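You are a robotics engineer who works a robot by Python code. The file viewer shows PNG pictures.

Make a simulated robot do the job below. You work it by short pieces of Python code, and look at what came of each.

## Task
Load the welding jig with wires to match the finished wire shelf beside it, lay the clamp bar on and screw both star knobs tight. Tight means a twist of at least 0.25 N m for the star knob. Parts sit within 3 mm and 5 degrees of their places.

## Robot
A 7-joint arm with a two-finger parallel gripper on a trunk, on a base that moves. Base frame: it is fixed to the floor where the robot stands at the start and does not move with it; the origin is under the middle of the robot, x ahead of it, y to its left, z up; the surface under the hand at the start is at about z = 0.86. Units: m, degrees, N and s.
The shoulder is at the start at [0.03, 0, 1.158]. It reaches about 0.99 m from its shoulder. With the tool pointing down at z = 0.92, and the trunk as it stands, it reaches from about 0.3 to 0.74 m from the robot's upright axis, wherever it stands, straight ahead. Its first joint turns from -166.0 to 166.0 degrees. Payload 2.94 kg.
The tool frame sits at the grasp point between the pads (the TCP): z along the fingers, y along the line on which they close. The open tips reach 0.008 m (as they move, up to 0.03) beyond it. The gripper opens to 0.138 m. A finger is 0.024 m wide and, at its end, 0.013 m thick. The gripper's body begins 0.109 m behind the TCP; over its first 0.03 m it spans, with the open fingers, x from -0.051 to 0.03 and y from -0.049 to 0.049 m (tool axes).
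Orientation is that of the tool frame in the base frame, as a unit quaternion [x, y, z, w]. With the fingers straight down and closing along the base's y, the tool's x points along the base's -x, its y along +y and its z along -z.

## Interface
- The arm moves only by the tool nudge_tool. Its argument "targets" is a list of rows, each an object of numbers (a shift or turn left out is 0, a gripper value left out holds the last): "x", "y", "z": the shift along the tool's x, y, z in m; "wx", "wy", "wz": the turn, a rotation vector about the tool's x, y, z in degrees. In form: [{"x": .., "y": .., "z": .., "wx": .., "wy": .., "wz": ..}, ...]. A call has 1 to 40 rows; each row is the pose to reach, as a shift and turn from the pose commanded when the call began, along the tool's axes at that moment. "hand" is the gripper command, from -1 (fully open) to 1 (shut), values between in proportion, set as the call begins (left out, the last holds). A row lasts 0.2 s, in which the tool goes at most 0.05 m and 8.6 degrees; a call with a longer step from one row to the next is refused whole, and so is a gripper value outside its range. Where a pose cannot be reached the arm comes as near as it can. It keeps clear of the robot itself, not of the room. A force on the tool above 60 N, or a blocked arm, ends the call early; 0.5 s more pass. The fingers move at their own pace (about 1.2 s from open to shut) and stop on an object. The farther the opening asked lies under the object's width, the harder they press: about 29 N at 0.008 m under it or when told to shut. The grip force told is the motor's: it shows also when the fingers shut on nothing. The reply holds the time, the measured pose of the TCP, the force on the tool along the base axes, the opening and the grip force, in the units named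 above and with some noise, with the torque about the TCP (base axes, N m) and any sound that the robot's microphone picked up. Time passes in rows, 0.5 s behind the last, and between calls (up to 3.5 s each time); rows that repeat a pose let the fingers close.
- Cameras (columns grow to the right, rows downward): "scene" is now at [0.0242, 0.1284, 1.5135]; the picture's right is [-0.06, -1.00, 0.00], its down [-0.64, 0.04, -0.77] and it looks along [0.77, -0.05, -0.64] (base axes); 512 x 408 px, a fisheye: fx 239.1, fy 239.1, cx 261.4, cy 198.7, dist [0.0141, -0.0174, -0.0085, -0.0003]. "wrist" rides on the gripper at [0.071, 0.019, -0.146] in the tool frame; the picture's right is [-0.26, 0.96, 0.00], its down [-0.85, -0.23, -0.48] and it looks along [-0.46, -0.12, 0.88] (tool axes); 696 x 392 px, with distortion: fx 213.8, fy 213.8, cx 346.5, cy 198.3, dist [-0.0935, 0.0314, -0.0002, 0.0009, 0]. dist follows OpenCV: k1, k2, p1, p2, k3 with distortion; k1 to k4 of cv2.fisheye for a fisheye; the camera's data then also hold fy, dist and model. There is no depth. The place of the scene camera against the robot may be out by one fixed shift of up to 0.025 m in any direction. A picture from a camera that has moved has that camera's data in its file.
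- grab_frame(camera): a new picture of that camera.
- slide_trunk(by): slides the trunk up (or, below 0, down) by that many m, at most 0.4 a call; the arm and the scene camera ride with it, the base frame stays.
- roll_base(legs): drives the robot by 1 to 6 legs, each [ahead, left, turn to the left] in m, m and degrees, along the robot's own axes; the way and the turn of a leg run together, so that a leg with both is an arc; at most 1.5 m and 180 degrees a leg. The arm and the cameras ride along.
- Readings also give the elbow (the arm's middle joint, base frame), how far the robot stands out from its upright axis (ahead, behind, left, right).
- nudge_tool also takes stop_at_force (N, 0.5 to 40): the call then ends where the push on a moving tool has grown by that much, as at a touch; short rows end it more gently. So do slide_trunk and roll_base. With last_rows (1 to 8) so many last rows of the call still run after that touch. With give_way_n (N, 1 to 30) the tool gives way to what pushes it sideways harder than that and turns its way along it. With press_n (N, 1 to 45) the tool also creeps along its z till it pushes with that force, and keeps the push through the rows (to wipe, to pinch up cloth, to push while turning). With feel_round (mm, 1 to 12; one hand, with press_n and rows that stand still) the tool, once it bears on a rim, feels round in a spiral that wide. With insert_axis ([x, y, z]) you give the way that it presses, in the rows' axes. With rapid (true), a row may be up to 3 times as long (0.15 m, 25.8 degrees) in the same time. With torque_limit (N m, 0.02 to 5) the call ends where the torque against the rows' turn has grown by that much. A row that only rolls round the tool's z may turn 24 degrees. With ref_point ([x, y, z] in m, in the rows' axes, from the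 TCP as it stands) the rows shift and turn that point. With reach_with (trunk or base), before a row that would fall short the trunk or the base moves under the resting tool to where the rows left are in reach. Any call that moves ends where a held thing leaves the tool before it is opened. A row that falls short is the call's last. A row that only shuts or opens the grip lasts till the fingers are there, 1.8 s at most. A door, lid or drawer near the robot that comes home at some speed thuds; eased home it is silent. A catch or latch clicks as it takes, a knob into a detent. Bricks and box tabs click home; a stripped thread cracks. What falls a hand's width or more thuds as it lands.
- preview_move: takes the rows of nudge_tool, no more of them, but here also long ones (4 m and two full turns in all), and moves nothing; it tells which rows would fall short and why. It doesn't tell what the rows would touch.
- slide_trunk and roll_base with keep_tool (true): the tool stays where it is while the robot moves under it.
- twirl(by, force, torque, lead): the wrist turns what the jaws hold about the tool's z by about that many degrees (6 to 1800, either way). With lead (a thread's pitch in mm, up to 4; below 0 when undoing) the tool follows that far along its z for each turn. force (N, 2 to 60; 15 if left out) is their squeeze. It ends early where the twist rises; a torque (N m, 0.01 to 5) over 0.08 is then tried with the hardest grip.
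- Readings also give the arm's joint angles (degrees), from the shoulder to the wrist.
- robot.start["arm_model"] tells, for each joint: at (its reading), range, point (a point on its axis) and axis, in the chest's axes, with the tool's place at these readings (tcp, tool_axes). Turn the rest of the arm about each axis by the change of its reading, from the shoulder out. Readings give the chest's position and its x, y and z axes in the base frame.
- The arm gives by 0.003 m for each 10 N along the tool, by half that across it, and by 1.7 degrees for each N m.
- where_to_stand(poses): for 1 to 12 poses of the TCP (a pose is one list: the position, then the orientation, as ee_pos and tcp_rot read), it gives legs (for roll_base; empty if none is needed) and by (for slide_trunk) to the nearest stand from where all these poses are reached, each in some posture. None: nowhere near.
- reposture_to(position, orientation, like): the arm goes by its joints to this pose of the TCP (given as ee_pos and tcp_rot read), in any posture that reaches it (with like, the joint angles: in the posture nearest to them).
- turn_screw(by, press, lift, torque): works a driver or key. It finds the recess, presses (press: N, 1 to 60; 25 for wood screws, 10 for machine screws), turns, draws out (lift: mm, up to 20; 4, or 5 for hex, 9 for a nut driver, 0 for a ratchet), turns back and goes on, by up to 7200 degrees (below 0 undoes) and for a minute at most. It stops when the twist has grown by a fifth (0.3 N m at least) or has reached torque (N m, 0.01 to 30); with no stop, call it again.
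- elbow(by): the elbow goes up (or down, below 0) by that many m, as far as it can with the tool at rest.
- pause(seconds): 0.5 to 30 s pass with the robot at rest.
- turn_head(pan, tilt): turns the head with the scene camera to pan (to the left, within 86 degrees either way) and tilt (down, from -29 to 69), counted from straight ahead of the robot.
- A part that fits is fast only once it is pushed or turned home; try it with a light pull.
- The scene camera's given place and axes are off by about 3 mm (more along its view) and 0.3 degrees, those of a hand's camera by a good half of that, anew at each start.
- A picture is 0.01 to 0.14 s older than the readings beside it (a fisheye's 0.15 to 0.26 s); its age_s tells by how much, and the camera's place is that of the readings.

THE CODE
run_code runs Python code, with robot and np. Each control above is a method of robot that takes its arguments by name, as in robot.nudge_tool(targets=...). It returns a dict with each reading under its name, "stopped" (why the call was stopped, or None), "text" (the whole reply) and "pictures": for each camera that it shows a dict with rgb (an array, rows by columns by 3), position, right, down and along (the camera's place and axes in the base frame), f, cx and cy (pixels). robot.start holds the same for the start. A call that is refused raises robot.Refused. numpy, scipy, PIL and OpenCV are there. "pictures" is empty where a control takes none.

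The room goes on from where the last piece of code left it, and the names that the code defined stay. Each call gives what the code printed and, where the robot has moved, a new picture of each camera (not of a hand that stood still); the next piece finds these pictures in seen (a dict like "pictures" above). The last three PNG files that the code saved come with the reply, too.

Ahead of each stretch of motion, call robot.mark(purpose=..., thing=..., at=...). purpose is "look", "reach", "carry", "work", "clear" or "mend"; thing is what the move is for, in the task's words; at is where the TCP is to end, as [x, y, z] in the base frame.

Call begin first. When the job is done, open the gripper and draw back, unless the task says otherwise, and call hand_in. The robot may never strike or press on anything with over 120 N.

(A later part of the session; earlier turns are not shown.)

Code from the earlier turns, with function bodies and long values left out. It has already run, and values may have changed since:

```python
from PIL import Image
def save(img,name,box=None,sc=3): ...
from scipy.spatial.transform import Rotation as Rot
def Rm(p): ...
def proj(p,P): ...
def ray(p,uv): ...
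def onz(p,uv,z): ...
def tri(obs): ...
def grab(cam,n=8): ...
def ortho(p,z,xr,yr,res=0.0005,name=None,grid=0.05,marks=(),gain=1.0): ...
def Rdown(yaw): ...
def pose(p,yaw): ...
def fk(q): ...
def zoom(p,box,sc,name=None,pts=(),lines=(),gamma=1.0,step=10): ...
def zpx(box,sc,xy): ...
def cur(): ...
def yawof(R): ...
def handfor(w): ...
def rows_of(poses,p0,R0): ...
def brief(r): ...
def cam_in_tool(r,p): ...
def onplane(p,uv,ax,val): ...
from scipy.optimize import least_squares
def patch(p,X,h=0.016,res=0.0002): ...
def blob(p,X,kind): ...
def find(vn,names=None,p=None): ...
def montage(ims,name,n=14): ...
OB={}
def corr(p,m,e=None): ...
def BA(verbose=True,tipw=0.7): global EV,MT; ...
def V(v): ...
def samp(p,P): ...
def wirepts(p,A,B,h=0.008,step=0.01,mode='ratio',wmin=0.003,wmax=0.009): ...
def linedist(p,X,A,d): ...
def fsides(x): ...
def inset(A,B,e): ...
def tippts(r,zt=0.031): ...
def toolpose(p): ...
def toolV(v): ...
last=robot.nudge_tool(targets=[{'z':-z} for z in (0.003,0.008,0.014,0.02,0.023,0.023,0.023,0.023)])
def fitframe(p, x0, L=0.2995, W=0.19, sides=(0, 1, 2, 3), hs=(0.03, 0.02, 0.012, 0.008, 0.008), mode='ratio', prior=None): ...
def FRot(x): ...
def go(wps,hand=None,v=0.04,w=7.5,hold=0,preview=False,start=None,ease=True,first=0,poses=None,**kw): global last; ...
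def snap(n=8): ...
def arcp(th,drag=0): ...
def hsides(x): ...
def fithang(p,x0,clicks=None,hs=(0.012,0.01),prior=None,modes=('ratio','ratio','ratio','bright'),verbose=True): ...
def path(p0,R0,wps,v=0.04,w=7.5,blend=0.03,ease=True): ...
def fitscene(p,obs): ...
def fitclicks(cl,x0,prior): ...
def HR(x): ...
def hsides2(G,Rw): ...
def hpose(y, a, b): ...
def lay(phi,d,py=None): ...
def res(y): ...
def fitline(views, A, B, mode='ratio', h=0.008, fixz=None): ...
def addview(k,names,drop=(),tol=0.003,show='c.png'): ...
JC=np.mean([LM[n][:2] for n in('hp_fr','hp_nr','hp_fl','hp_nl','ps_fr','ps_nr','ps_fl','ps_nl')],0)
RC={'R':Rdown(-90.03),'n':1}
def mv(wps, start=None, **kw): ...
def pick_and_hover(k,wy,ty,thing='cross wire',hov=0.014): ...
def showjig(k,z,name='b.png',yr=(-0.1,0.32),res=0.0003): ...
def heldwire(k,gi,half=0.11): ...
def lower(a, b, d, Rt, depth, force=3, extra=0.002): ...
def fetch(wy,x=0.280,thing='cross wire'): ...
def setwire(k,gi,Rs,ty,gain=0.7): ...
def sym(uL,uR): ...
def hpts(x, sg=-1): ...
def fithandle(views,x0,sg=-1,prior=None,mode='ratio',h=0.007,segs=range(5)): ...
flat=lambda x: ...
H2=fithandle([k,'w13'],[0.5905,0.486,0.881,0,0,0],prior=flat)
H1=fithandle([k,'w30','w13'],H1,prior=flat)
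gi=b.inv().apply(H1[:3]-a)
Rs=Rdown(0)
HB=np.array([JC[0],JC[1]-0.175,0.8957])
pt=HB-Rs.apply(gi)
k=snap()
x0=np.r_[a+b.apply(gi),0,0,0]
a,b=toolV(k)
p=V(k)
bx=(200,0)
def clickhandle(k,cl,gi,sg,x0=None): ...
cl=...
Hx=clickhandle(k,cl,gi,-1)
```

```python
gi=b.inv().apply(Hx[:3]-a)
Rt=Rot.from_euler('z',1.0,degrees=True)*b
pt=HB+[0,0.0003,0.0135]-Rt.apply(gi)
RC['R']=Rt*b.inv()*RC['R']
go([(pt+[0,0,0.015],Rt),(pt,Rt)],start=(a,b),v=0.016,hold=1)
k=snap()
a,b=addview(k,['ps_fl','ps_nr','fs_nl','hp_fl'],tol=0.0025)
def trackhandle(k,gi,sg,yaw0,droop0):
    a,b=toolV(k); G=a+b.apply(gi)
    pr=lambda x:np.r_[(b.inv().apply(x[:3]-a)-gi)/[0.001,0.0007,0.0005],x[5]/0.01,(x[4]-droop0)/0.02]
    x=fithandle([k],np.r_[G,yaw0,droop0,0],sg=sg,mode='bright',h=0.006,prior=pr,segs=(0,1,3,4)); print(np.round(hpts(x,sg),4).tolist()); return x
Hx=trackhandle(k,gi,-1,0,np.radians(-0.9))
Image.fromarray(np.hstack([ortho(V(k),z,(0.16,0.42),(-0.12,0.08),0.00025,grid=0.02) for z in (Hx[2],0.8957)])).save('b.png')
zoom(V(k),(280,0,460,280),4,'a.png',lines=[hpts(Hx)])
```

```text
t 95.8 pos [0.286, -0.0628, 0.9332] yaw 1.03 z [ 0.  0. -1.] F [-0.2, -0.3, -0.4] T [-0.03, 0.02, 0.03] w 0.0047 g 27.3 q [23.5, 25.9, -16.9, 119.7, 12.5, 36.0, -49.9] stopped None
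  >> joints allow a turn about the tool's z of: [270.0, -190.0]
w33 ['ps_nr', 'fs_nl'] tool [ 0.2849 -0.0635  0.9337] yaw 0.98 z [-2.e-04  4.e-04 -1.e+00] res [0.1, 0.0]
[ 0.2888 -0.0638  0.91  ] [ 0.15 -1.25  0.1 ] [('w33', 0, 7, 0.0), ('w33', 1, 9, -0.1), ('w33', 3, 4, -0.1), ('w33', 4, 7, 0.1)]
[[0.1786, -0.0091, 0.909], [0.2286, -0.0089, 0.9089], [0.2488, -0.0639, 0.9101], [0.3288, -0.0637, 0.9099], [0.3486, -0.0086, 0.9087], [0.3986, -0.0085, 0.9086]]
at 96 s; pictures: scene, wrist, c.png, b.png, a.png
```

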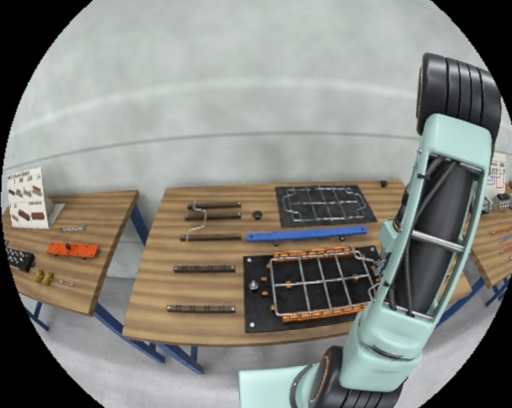

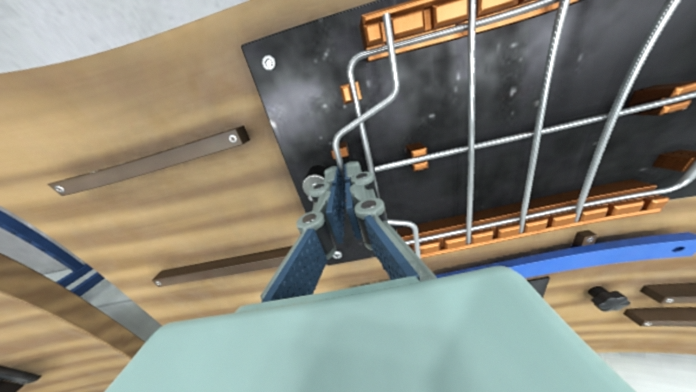

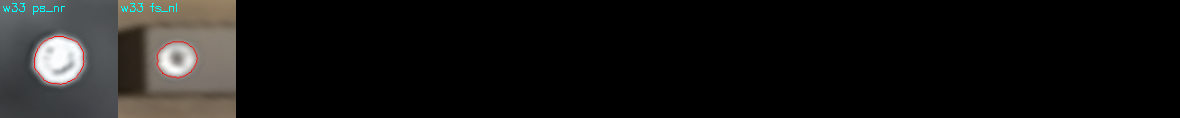

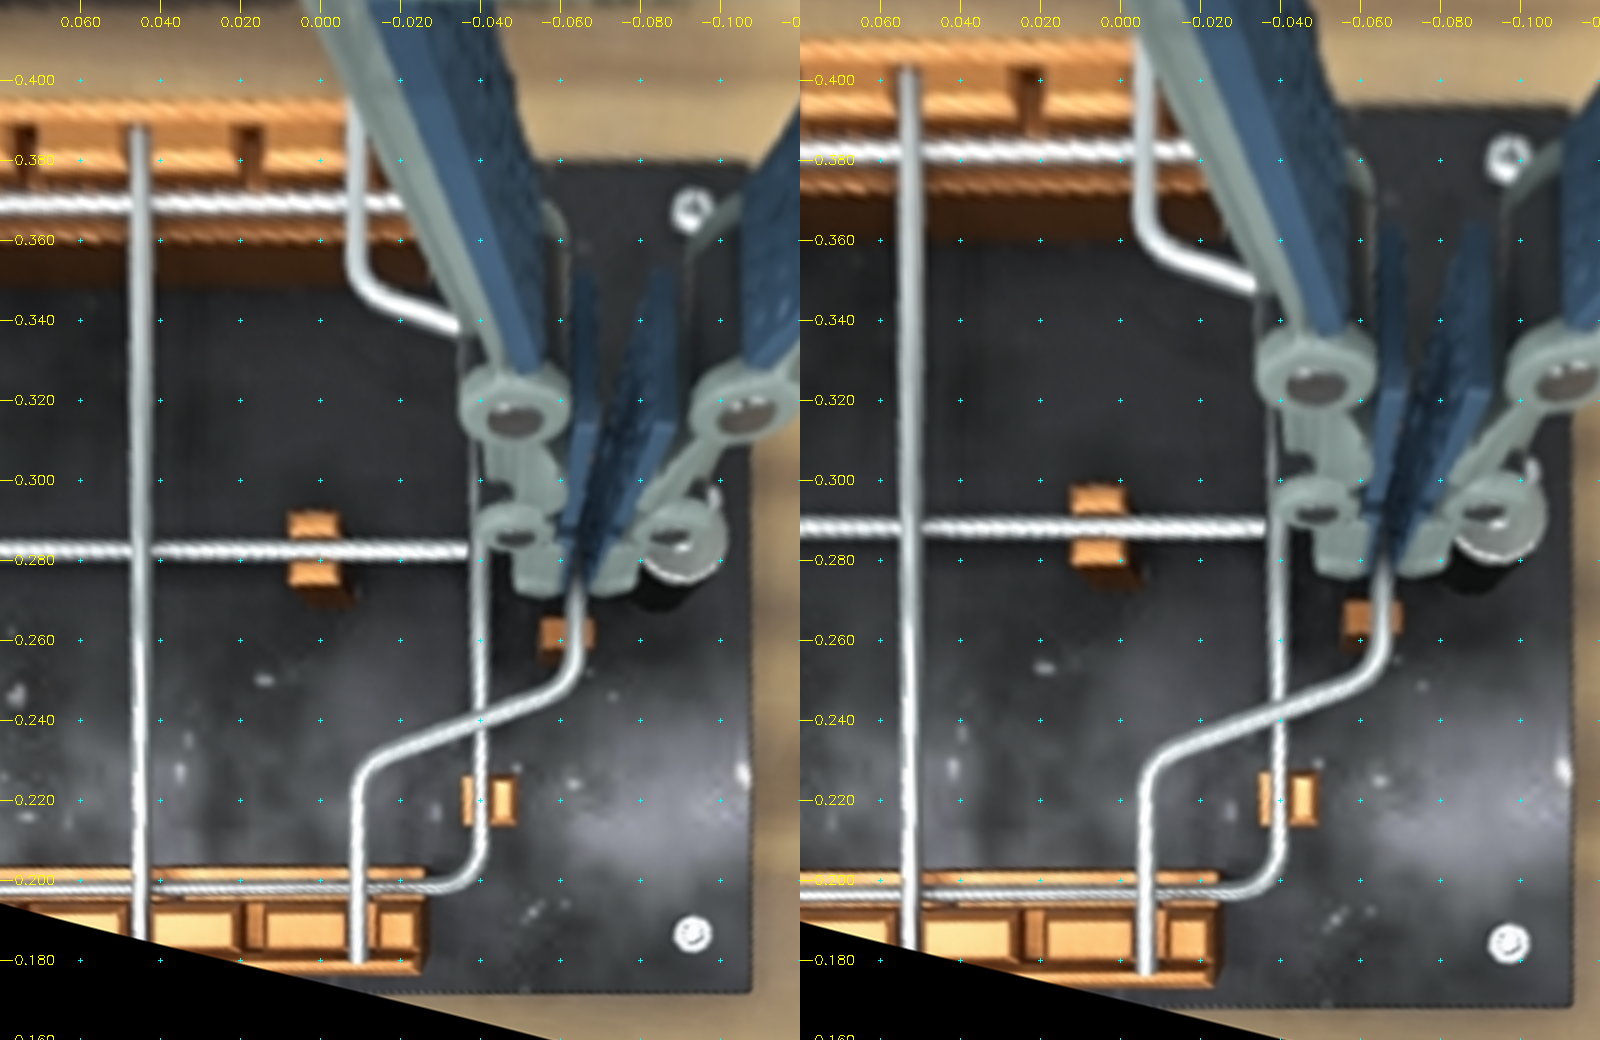

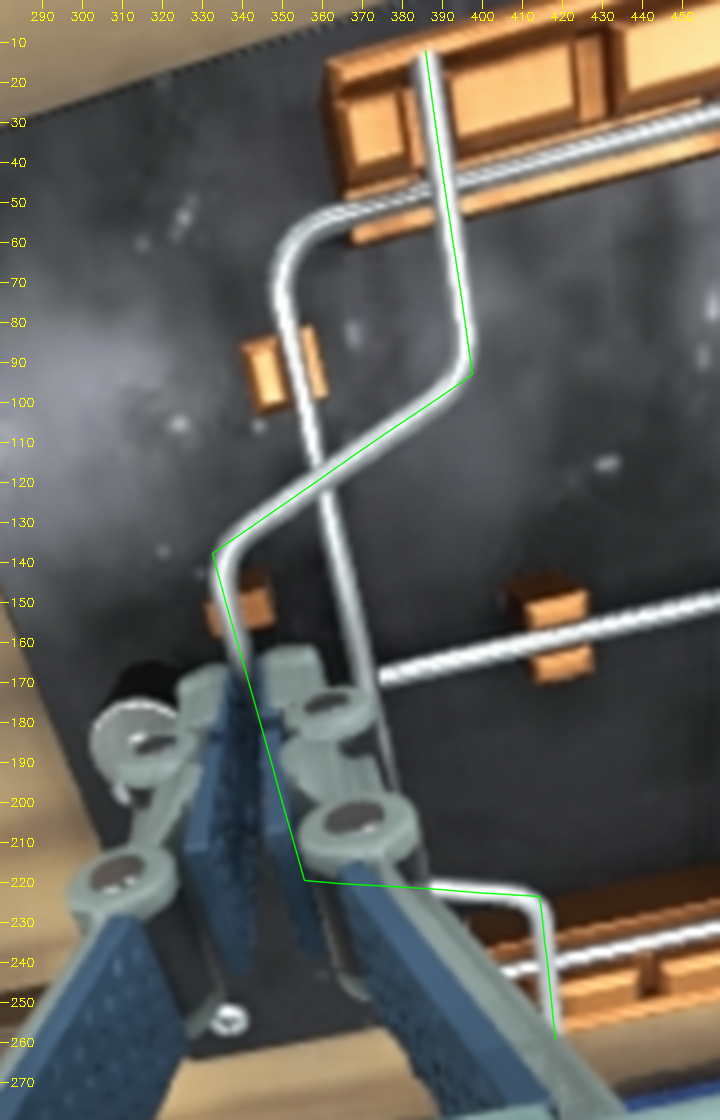

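```python
lower(a,b,(0.0014,0.0003),Rot.from_euler('z',-0.08,degrees=True)*b,Hx[2]-0.8957,force=5)
k=snap()
a,b=addview(k,['ps_nr','fs_nl','hp_nr'],drop=('hp_nr',),tol=0.0025)
Hx=trackhandle(k,gi,-1,0,np.radians(-0.3))
ortho(V(k),0.8957,(0.16,0.42),(-0.12,0.2),0.00025,'b.png',grid=0.02)
```

```text
t 98.1 pos [0.2877, -0.0629, 0.9212] yaw 0.92 z [ 0.  0. -1.] F [0.5, 0.1, 0.4] T [-0.02, 0.01, -0.02] w 0.0047 g 27.0 q [23.8, 27.6, -16.2, 119.7, 13.3, 34.4, -50.3] stopped stopped in row 9: the force on the tool changed by as much as was asked; the commanded pose now lies on the row's line, as far along as the tool got
  >> joints allow a turn about the tool's z of: [270.0, -190.0]
  >> stopped in row 9: the force on the tool changed by as much as was asked; the commanded pose now lies on the row's line, as far along as the tool got
w34 ['ps_nr', 'fs_nl'] tool [ 0.2877 -0.063   0.9212] yaw 0.82 z [-0.0013  0.0012 -1.    ] res [0.1, 0.0]
[ 0.2916 -0.0631  0.8976] [-0.11  0.6  -0.13] [('w34', 0, 7, -0.0), ('w34', 1, 9, 0.0), ('w34', 3, 4, 0.2), ('w34', 4, 7, 0.0)]
[[0.1817, -0.0079, 0.8979], [0.2317, -0.008, 0.898], [0.2516, -0.063, 0.8975], [0.3316, -0.0632, 0.8977], [0.3517, -0.0082, 0.8983], [0.4017, -0.0083, 0.8984]]
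at 98 s; pictures: scene, wrist, c.png, b.png
```

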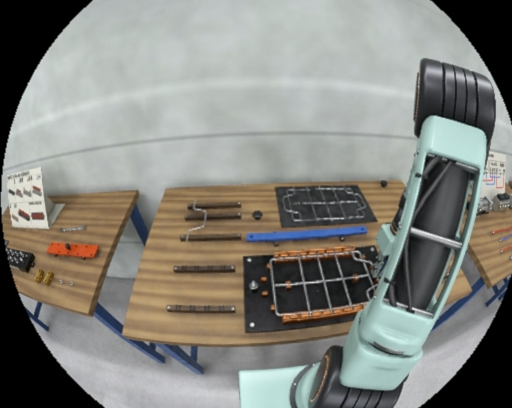

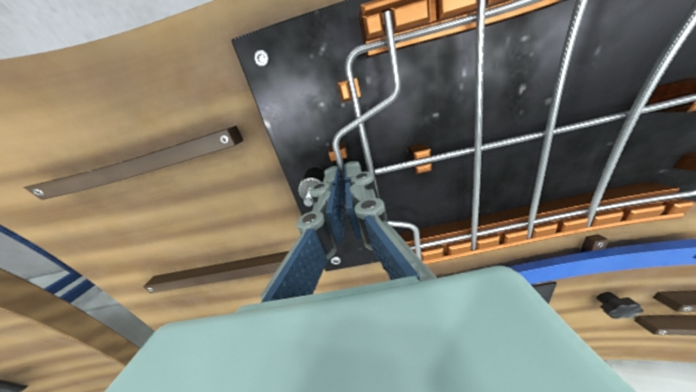

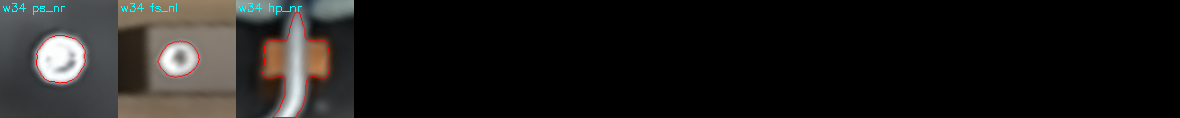

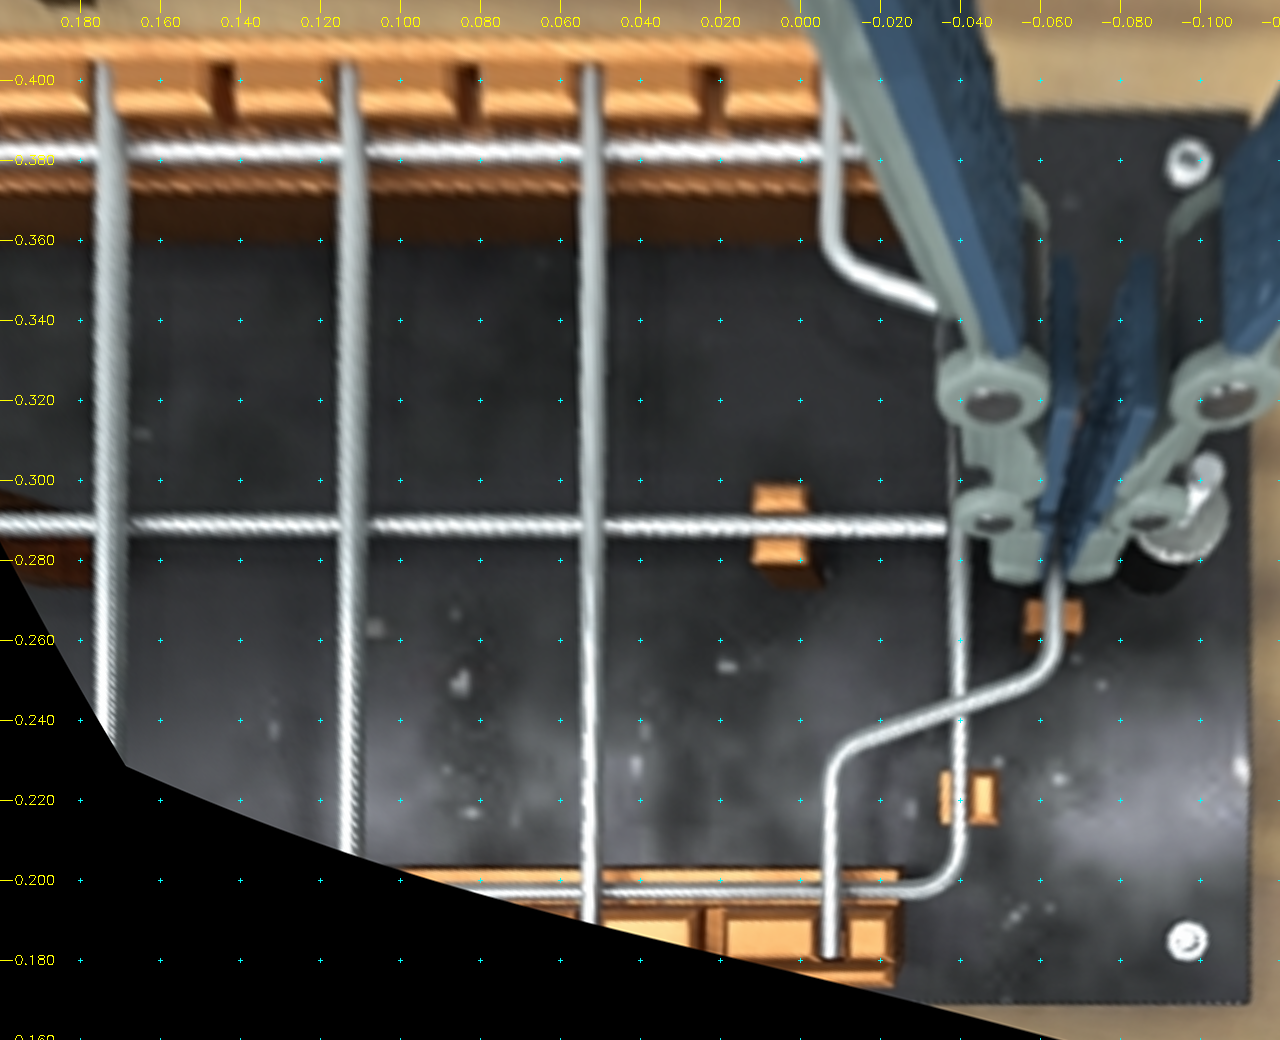

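```python
a=(cur()[0]+toolV(k)[0])/2; R0=RC['R']
robot.mark(purpose="reach",thing="handle wire",at=[0.5858,0.486,0.906])
wp=[(a+[0,0,0.04],R0),(np.array([a[0]+0.02,a[1]+0.035,0.99]),Rdown(0)),((0.57,0.46,0.985),Rdown(0)),((0.5858,0.486,0.945),Rdown(0))]
mv(wp,start=a,preview=True)
mv(wp,start=a,hand=handfor(0.0088),first=2,v=0.036,hold=1,ease=2.0)
k=snap()
a,b=addview(k,['hs_1','hs_3','hs_1l','hs_2l','hs_3l'],tol=0.003)
H2=fithandle([k,'w31','w30'],H2,prior=flat)
print('bow in tool',b.inv().apply(H2[:3]-a))
sc8=grab('scene',8); save(sc8['rgb'],'a.png',(235,235,410,340),9)
```

```text
19 every row is in reach
t 103.3 pos [0.584, 0.4873, 0.944] yaw 0.46 z [ 0.    -0.002 -1.   ] F [0.2, -0.3, 0.0] T [0.01, 0.03, 0.0] w 0.0083 g 0.0 q [-27.7, 66.5, -6.5, 38.3, 6.0, 75.4, 23.0] stopped None
  >> joints allow a turn about the tool's z of: [160.0, -210.0]
w35 ['hs_1', 'hs_3', 'hs_1l', 'hs_2l'] tool [0.5841 0.4877 0.9449] yaw 0.32 z [ 5.0e-04 -3.5e-03 -1.0e+00] res [0.1, 0.0, 0.2, 0.0]
[0.5911 0.4866 0.8811] [-0.14  0.   -0.  ] [('w35', 0, 5, -0.2), ('w35', 1, 9, -0.2), ('w35', 2, 5, -0.0), ('w35', 3, 2, 0.3), ('w35', 4, 7, -0.1), ('w31', 0, 3, 0.1), ('w31', 1, 9, 0.2), ('w31', 2, 13, 0.0), ('w31', 3, 9, -0.0), ('w31', 4, 7, -0.0), ('w30', 0, 7, -0.1), ('w30', 1, 9, 0.1), ('w30', 2, 13, 0.1), ('w30', 3, 9, 0.0), ('w30', 4, 7, 0.0)]
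bow in tool [-0.0069122  -0.00100529  0.06379701]
at 103 s; pictures: scene, wrist, c.png, a.png
```

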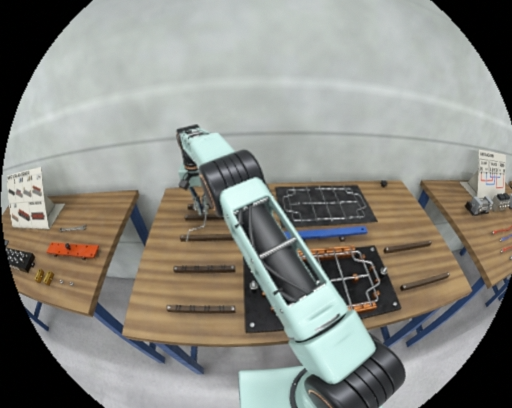

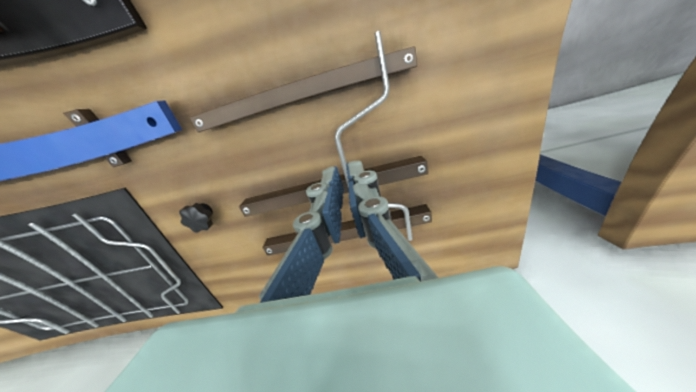

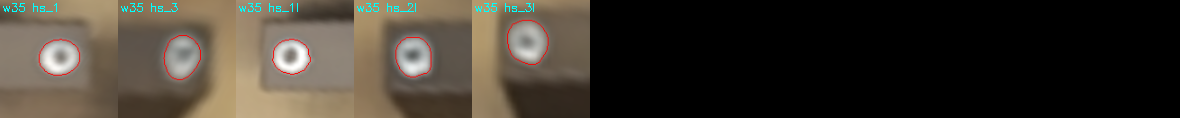

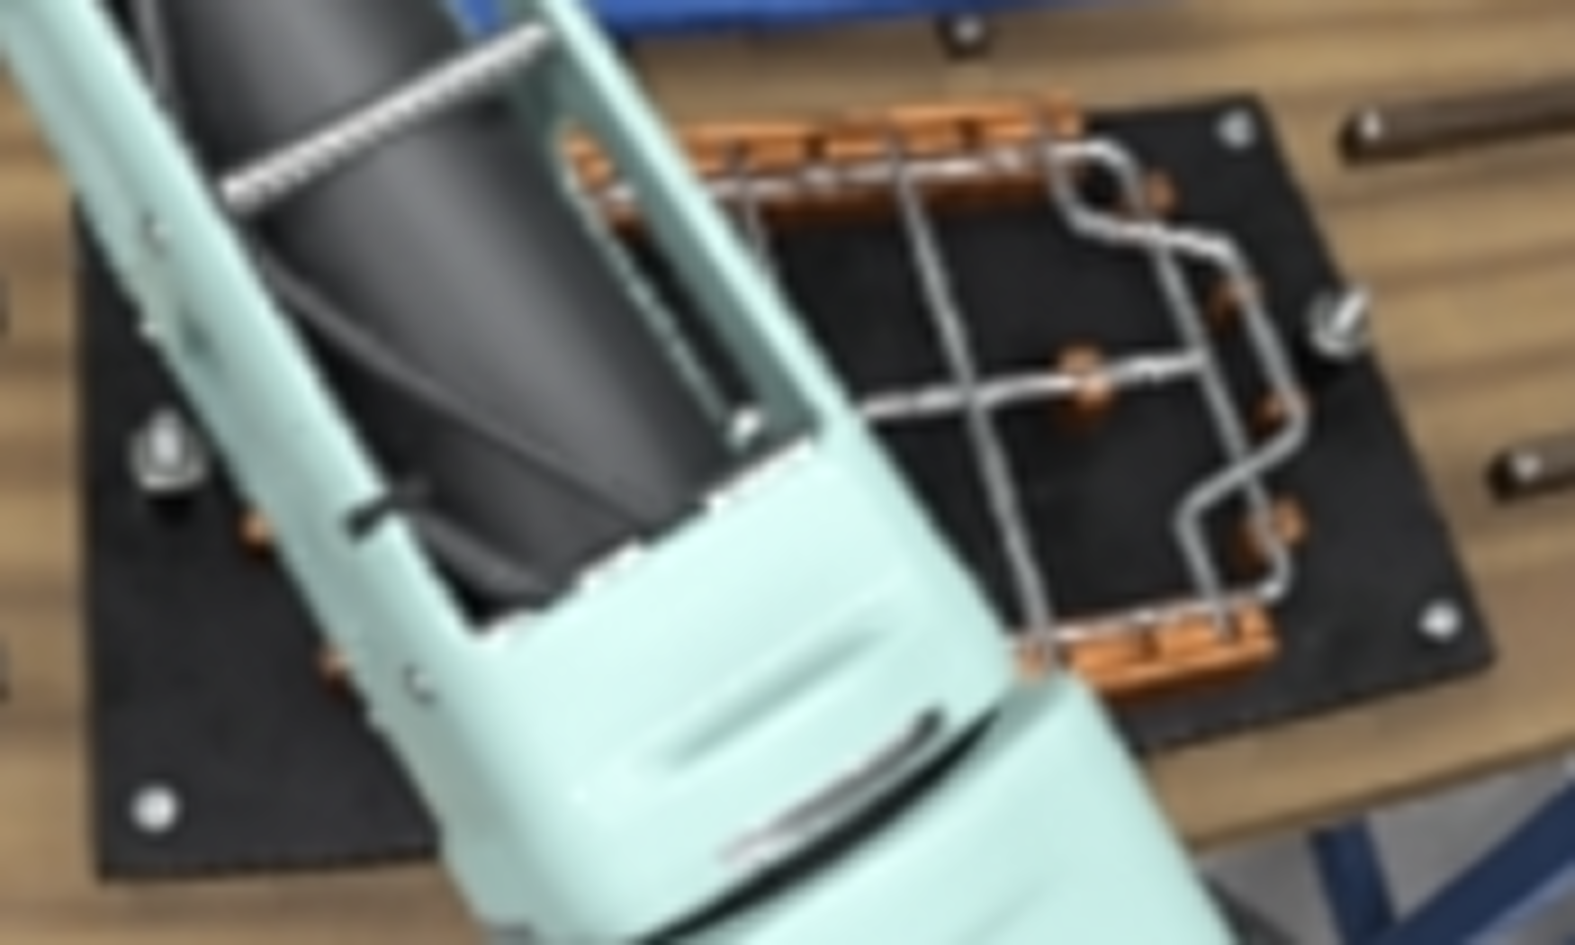

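```python
def rows_of(poses,p0,R0):
    rows=[];prev=np.zeros(3)
    for p,R in poses:
        d=R0.inv().apply(p-p0); wv=np.degrees((R0.inv()*R).as_rotvec()); n=np.linalg.norm(wv)
        if n>90:
            alt=wv*(1-360/n)
            if np.linalg.norm(alt-prev)<np.linalg.norm(wv-prev): wv=alt
        prev=wv
        rows.append(dict(x=float(d[0]),y=float(d[1]),z=float(d[2]),wx=float(wv[0]),wy=float(wv[1]),wz=float(wv[2])))
    return rows
Rt=Rdown(-0.1); RC['R']=Rt*b.inv()*RC['R']
go([((0.5862,0.4868,0.928),Rt),((0.5862,0.4868,0.9056),Rt)],start=(a,b),hand=handfor(0.02),v=0.014,hold=1)
k=snap()
a,b=addview(k,['hs_1','hs_3','hs_1l','hs_2l'],tol=0.003)
H2=fithandle([k,'w35','w31','w30'],H2,prior=flat)
gi=b.inv().apply(H2[:3]-a); print('bow in tool',gi); gi[1]=0
Rs=Rdown(180.4); HB=np.array([JC[0],JC[1]+0.175,0.8957]); pt=HB-Rs.apply(gi)
wp=[(a+[0,0,0.05],Rdown(0)),((0.56,0.47,0.985),Rdown(12)),((0.44,0.385,0.99),Rdown(95)),(pt+[0.012,0.0,0.068],Rdown(175)),(pt+[0,0,0.045],Rs),(pt+[0,0,0.016],Rs)]
mv(wp,start=a,v=0.03,w=8,preview=True)
```

```text
t 104.8 pos [0.5862, 0.4859, 0.9054] yaw -0.11 z [ 0.     0.008 -1.   ] F [0.7, 0.0, -0.9] T [0.01, 0.02, 0.03] w 0.0201 g 0.1 q [-27.2, 69.2, -6.1, 39.3, 6.4, 71.5, 23.0] stopped None
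  >> joints allow a turn about the tool's z of: [160.0, -210.0]
w36 ['hs_1', 'hs_3', 'hs_1l', 'hs_2l'] tool [0.5861 0.4859 0.9061] yaw -0.14 z [ 0.0014  0.0067 -1.    ] res [0.0, 0.0, 0.2, 0.1]
[0.5909 0.4862 0.8813] [-0.13 -0.   -0.  ] [('w36', 0, 5, 0.1), ('w36', 1, 9, 0.0), ('w36', 2, 10, 0.1), ('w35', 0, 5, -0.2), ('w35', 1, 9, -0.2), ('w35', 2, 5, -0.1), ('w35', 3, 2, 0.2), ('w35', 4, 7, -0.1), ('w31', 0, 3, 0.1), ('w31', 1, 9, 0.1), ('w31', 2, 13, -0.0), ('w31', 3, 9, -0.1), ('w31', 4, 7, 0.0), ('w30', 0, 7, -0.1), ('w30', 1, 9, 0.1), ('w30', 2, 13, 0.0), ('w30', 3, 9, -0.0), ('w30', 4, 7, 0.1)]
bow in tool [-0.00473226  0.00018693  0.02478292]
27 every row is in reach
at 105 s; pictures: scene, wrist, c.png
```

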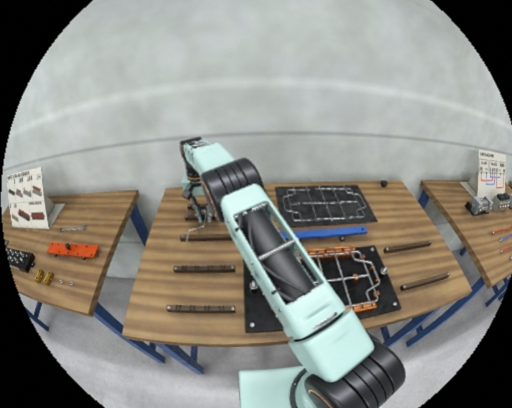

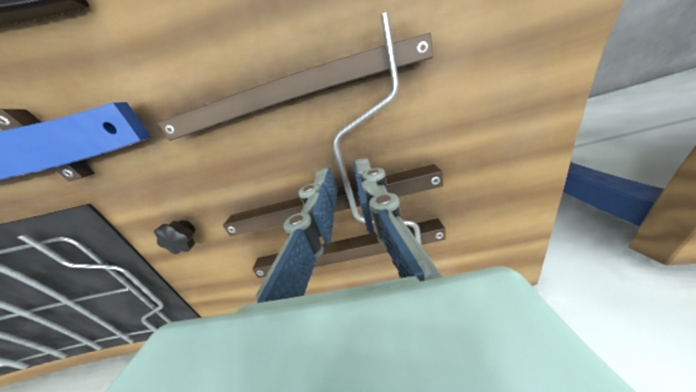

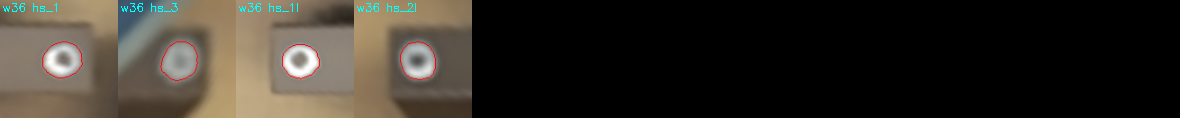

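```python
robot.mark(purpose="carry",thing="handle wire",at=[float(v) for v in pt])
wp[-1]=(pt+[0,0,0.019],Rs)
mv(wp,start=a,v=0.03,w=7.5,hand=1,first=2,hold=1)
k=snap()
a,b=addview(k,['ps_nl','ps_fl','ps_fr','ps_nr','hp_fl','hp_nl','ws_f','ws_n','ws_fl','ws_nl'],tol=0.0035)
x0=np.r_[a+b.apply(gi),0,0,0]
zoom(V(k),(200,0,560,280),4,'a.png',lines=[hpts(x0,1)])
```

```text
t 111.8 pos [0.2956, 0.2876, 0.937] yaw -179.54 z [-0.004 -0.    -1.   ] F [-0.1, -0.2, 0.6] T [0.0, 0.01, -0.01] w 0.005 g 27.0 q [10.2, 19.9, 29.1, 131.4, -18.0, 32.4, -147.8] stopped None
  >> joints allow a turn about the tool's z of: [360.0, -70.0]
w37 ['ps_nl', 'ps_fl', 'hp_fl', 'ws_f', 'ws_fl', 'ws_nl'] tool [0.2964 0.2877 0.9383] yaw -179.64 z [-2.4e-03 -5.0e-04 -1.0e+00] res [0.2, 0.2, 1.4, 0.2, 0.1, 0.1]
at 112 s; pictures: scene, wrist, c.png, a.png
```

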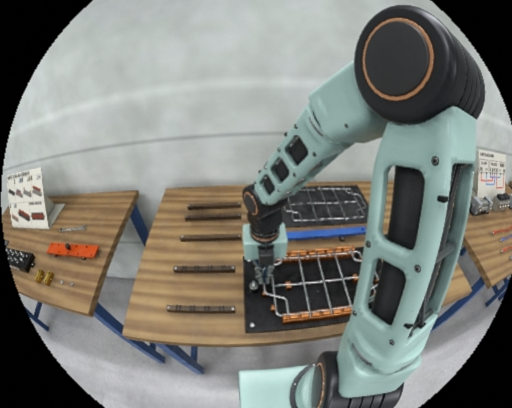

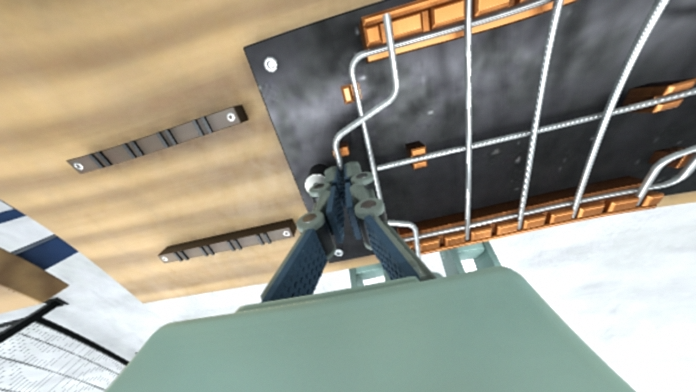

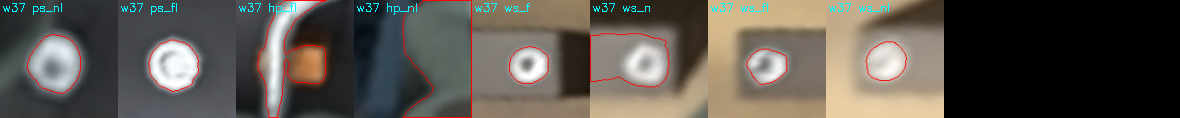

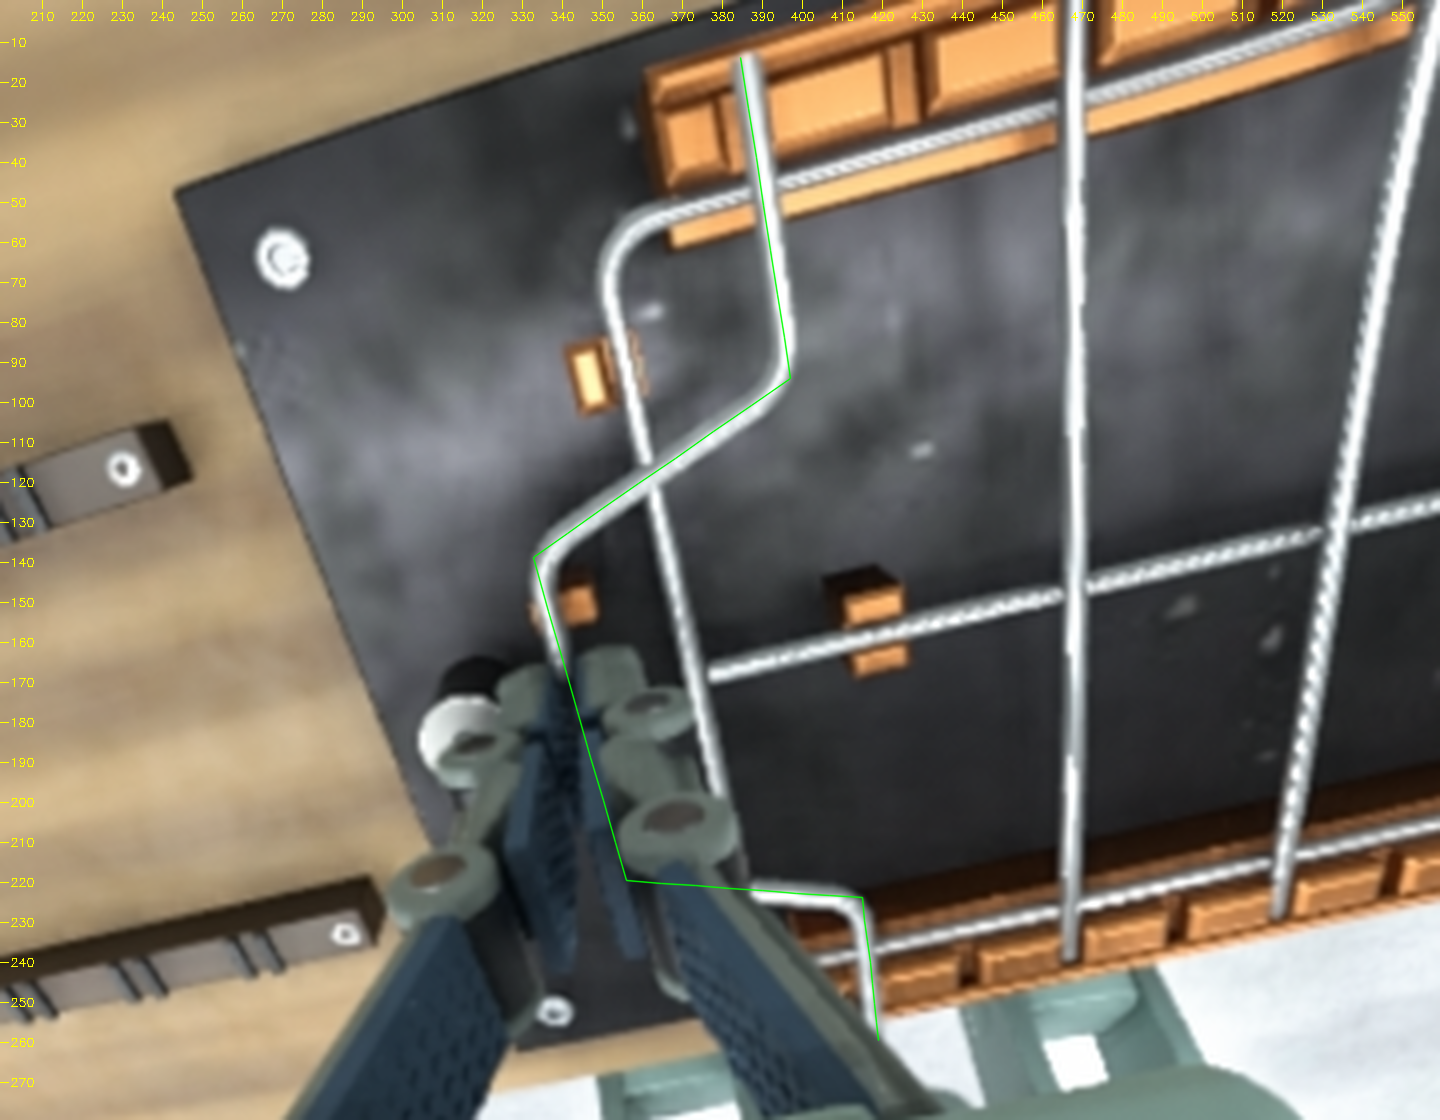

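```python
OB[k].pop('hp_fl',None); BA(False); a,b=toolV(k)
Hx=trackhandle(k,gi,1,np.radians(-0.4),np.radians(0.5))
P=hpts(Hx,1); leg=(P[0]+P[5])/2; print(leg, a)
Rt=Rot.from_euler('z',-Hx[3]*0.9)*b
legn=a+Rt.apply(b.inv().apply(leg-a))
d=(np.array([JC[0],JC[1]+0.12])-legn[:2])*0.75; print(d)
if np.abs(d).max()<0.003 and abs(np.degrees(Hx[3]))<1.5:
    lower(a,b,d,Rt,Hx[2]-0.8957,force=5)
    k=snap()
    a,b=addview(k,['ps_nl','ps_fl','ws_f','ws_fl','ws_nl'],tol=0.003)
    Hx=trackhandle(k,gi,1,0,0)
    ortho(V(k),0.8957,(0.16,0.42),(-0.05,0.35),0.00025,'b.png',grid=0.02)
```

```text
[0.2917 0.2879 0.9133] [-0.5   0.27  0.1 ] [('w37', 0, 7, -0.0), ('w37', 1, 5, -0.1), ('w37', 3, 9, -0.1), ('w37', 4, 6, 0.0)]
[[0.1812, 0.2339, 0.9132], [0.2312, 0.2335, 0.9131], [0.2517, 0.2883, 0.9134], [0.3317, 0.2876, 0.9132], [0.3512, 0.2324, 0.9129], [0.4012, 0.232, 0.9128]]
[0.29117761 0.23293022 0.9130273 ] [0.29653085 0.28778458 0.93802852]
[-0.00087985 -0.00099267]
t 114.2 pos [0.2948, 0.2854, 0.9193] yaw -179.08 z [-0.002 -0.002 -1.   ] F [0.4, 0.2, 3.7] T [-0.05, 0.03, -0.03] w 0.005 g 26.4 q [8.5, 22.4, 27.2, 132.2, -20.9, 29.4, -145.7] stopped None
  >> joints allow a turn about the tool's z of: [360.0, -70.0]
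w38 ['ps_nl', 'ps_fl', 'ws_f', 'ws_fl', 'ws_nl'] tool [0.2944 0.2865 0.9202] yaw -179.18 z [-8.e-04 -8.e-04 -1.e+00] res [0.2, 0.2, 0.1, 0.0, 0.1]
[0.2897 0.2866 0.8955] [-0.09 -0.34  0.14] [('w38', 0, 7, 0.1), ('w38', 1, 5, -0.2), ('w38', 3, 9, -0.1), ('w38', 4, 5, 0.0)]
[[0.1796, 0.2318, 0.8961], [0.2296, 0.2317, 0.896], [0.2497, 0.2866, 0.8956], [0.3297, 0.2865, 0.8954], [0.3496, 0.2315, 0.8957], [0.3996, 0.2314, 0.8955]]
at 114 s; pictures: scene, wrist, c.png, b.png
```

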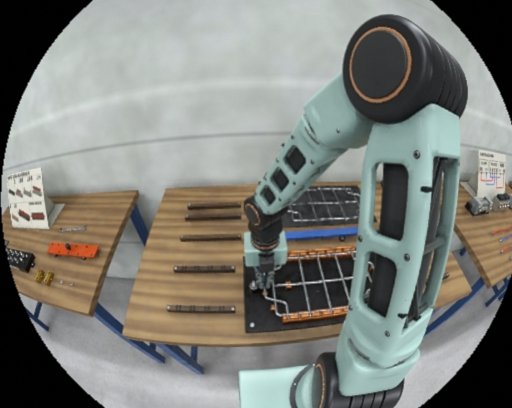

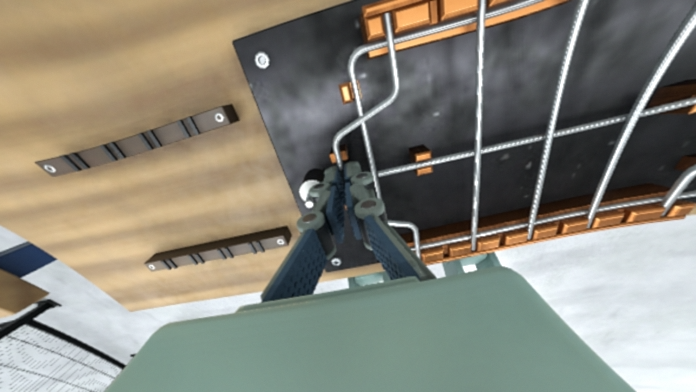

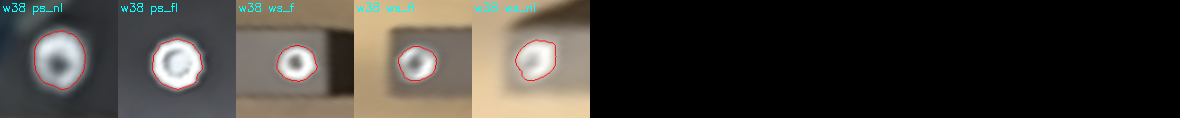

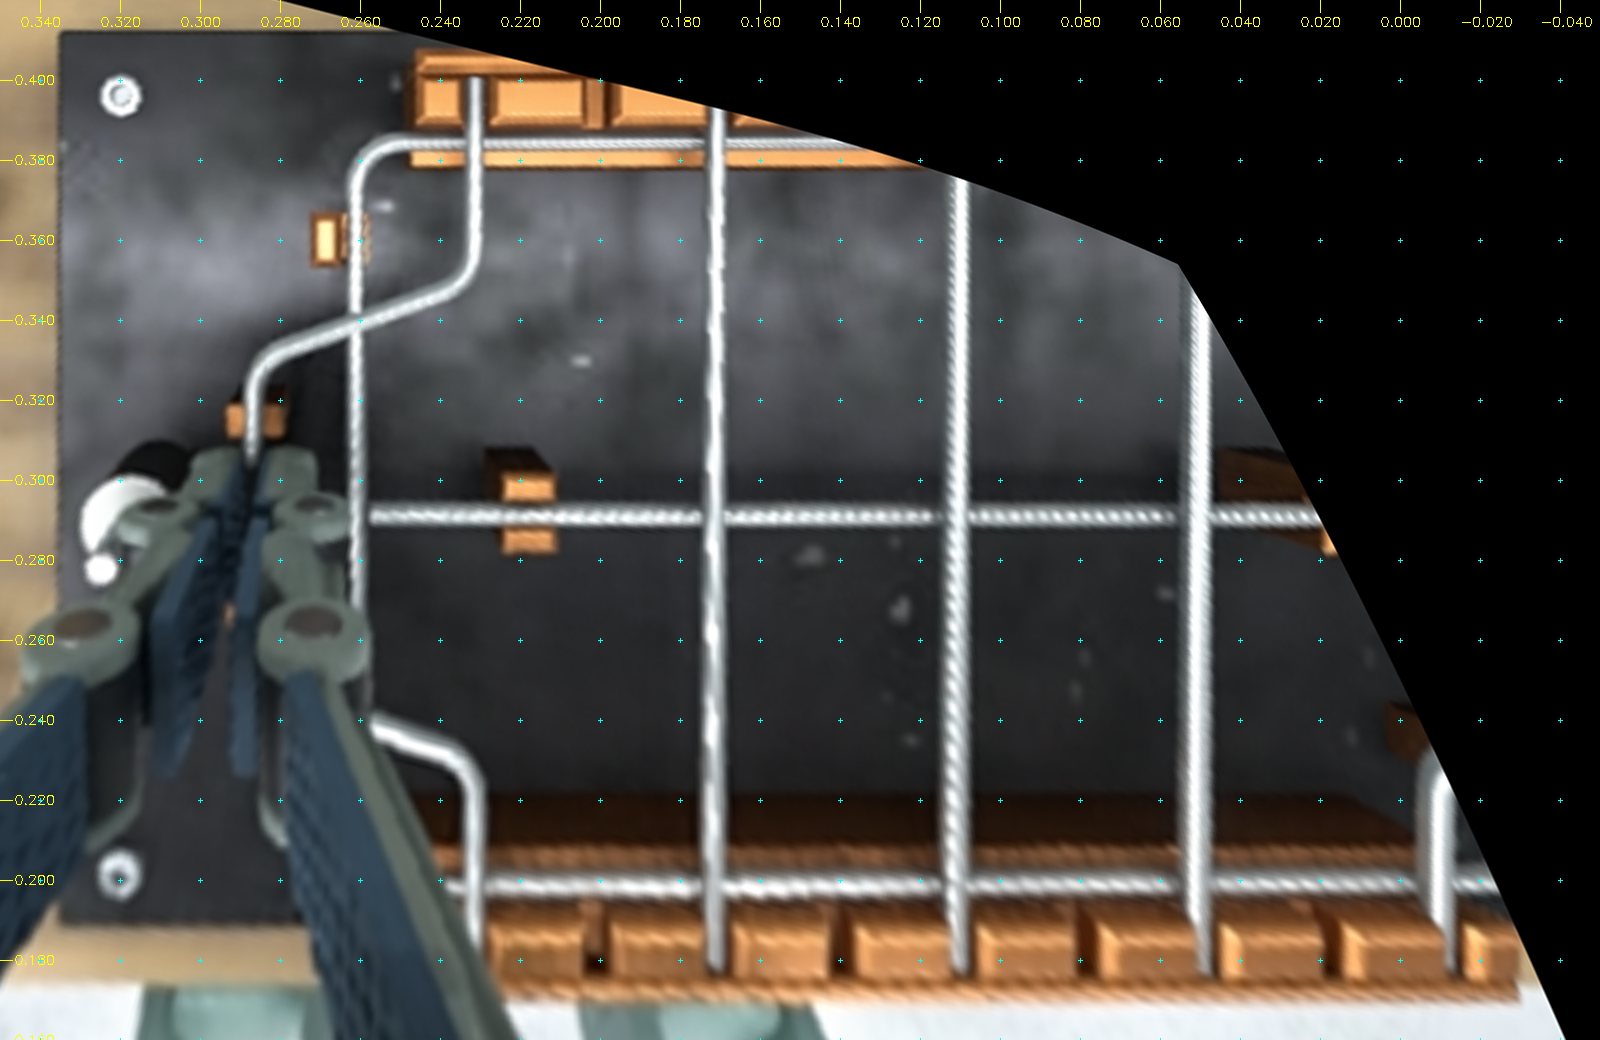

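```python
zoom(V('w31'),(90,40,290,245),7,'a.png',gamma=0.8)
zoom(V('w36'),(0,80,210,265),7,'b.png',gamma=0.8)
Image.fromarray(np.vstack([ortho(V(v),0.888,(0.455,0.53),(-0.14,0.35),0.0003,grid=0.01) for v in('w0','w1','w13','w32','w30')])).save('c.png')
```

```text
at 114 s; pictures: a.png, b.png, c.png
```

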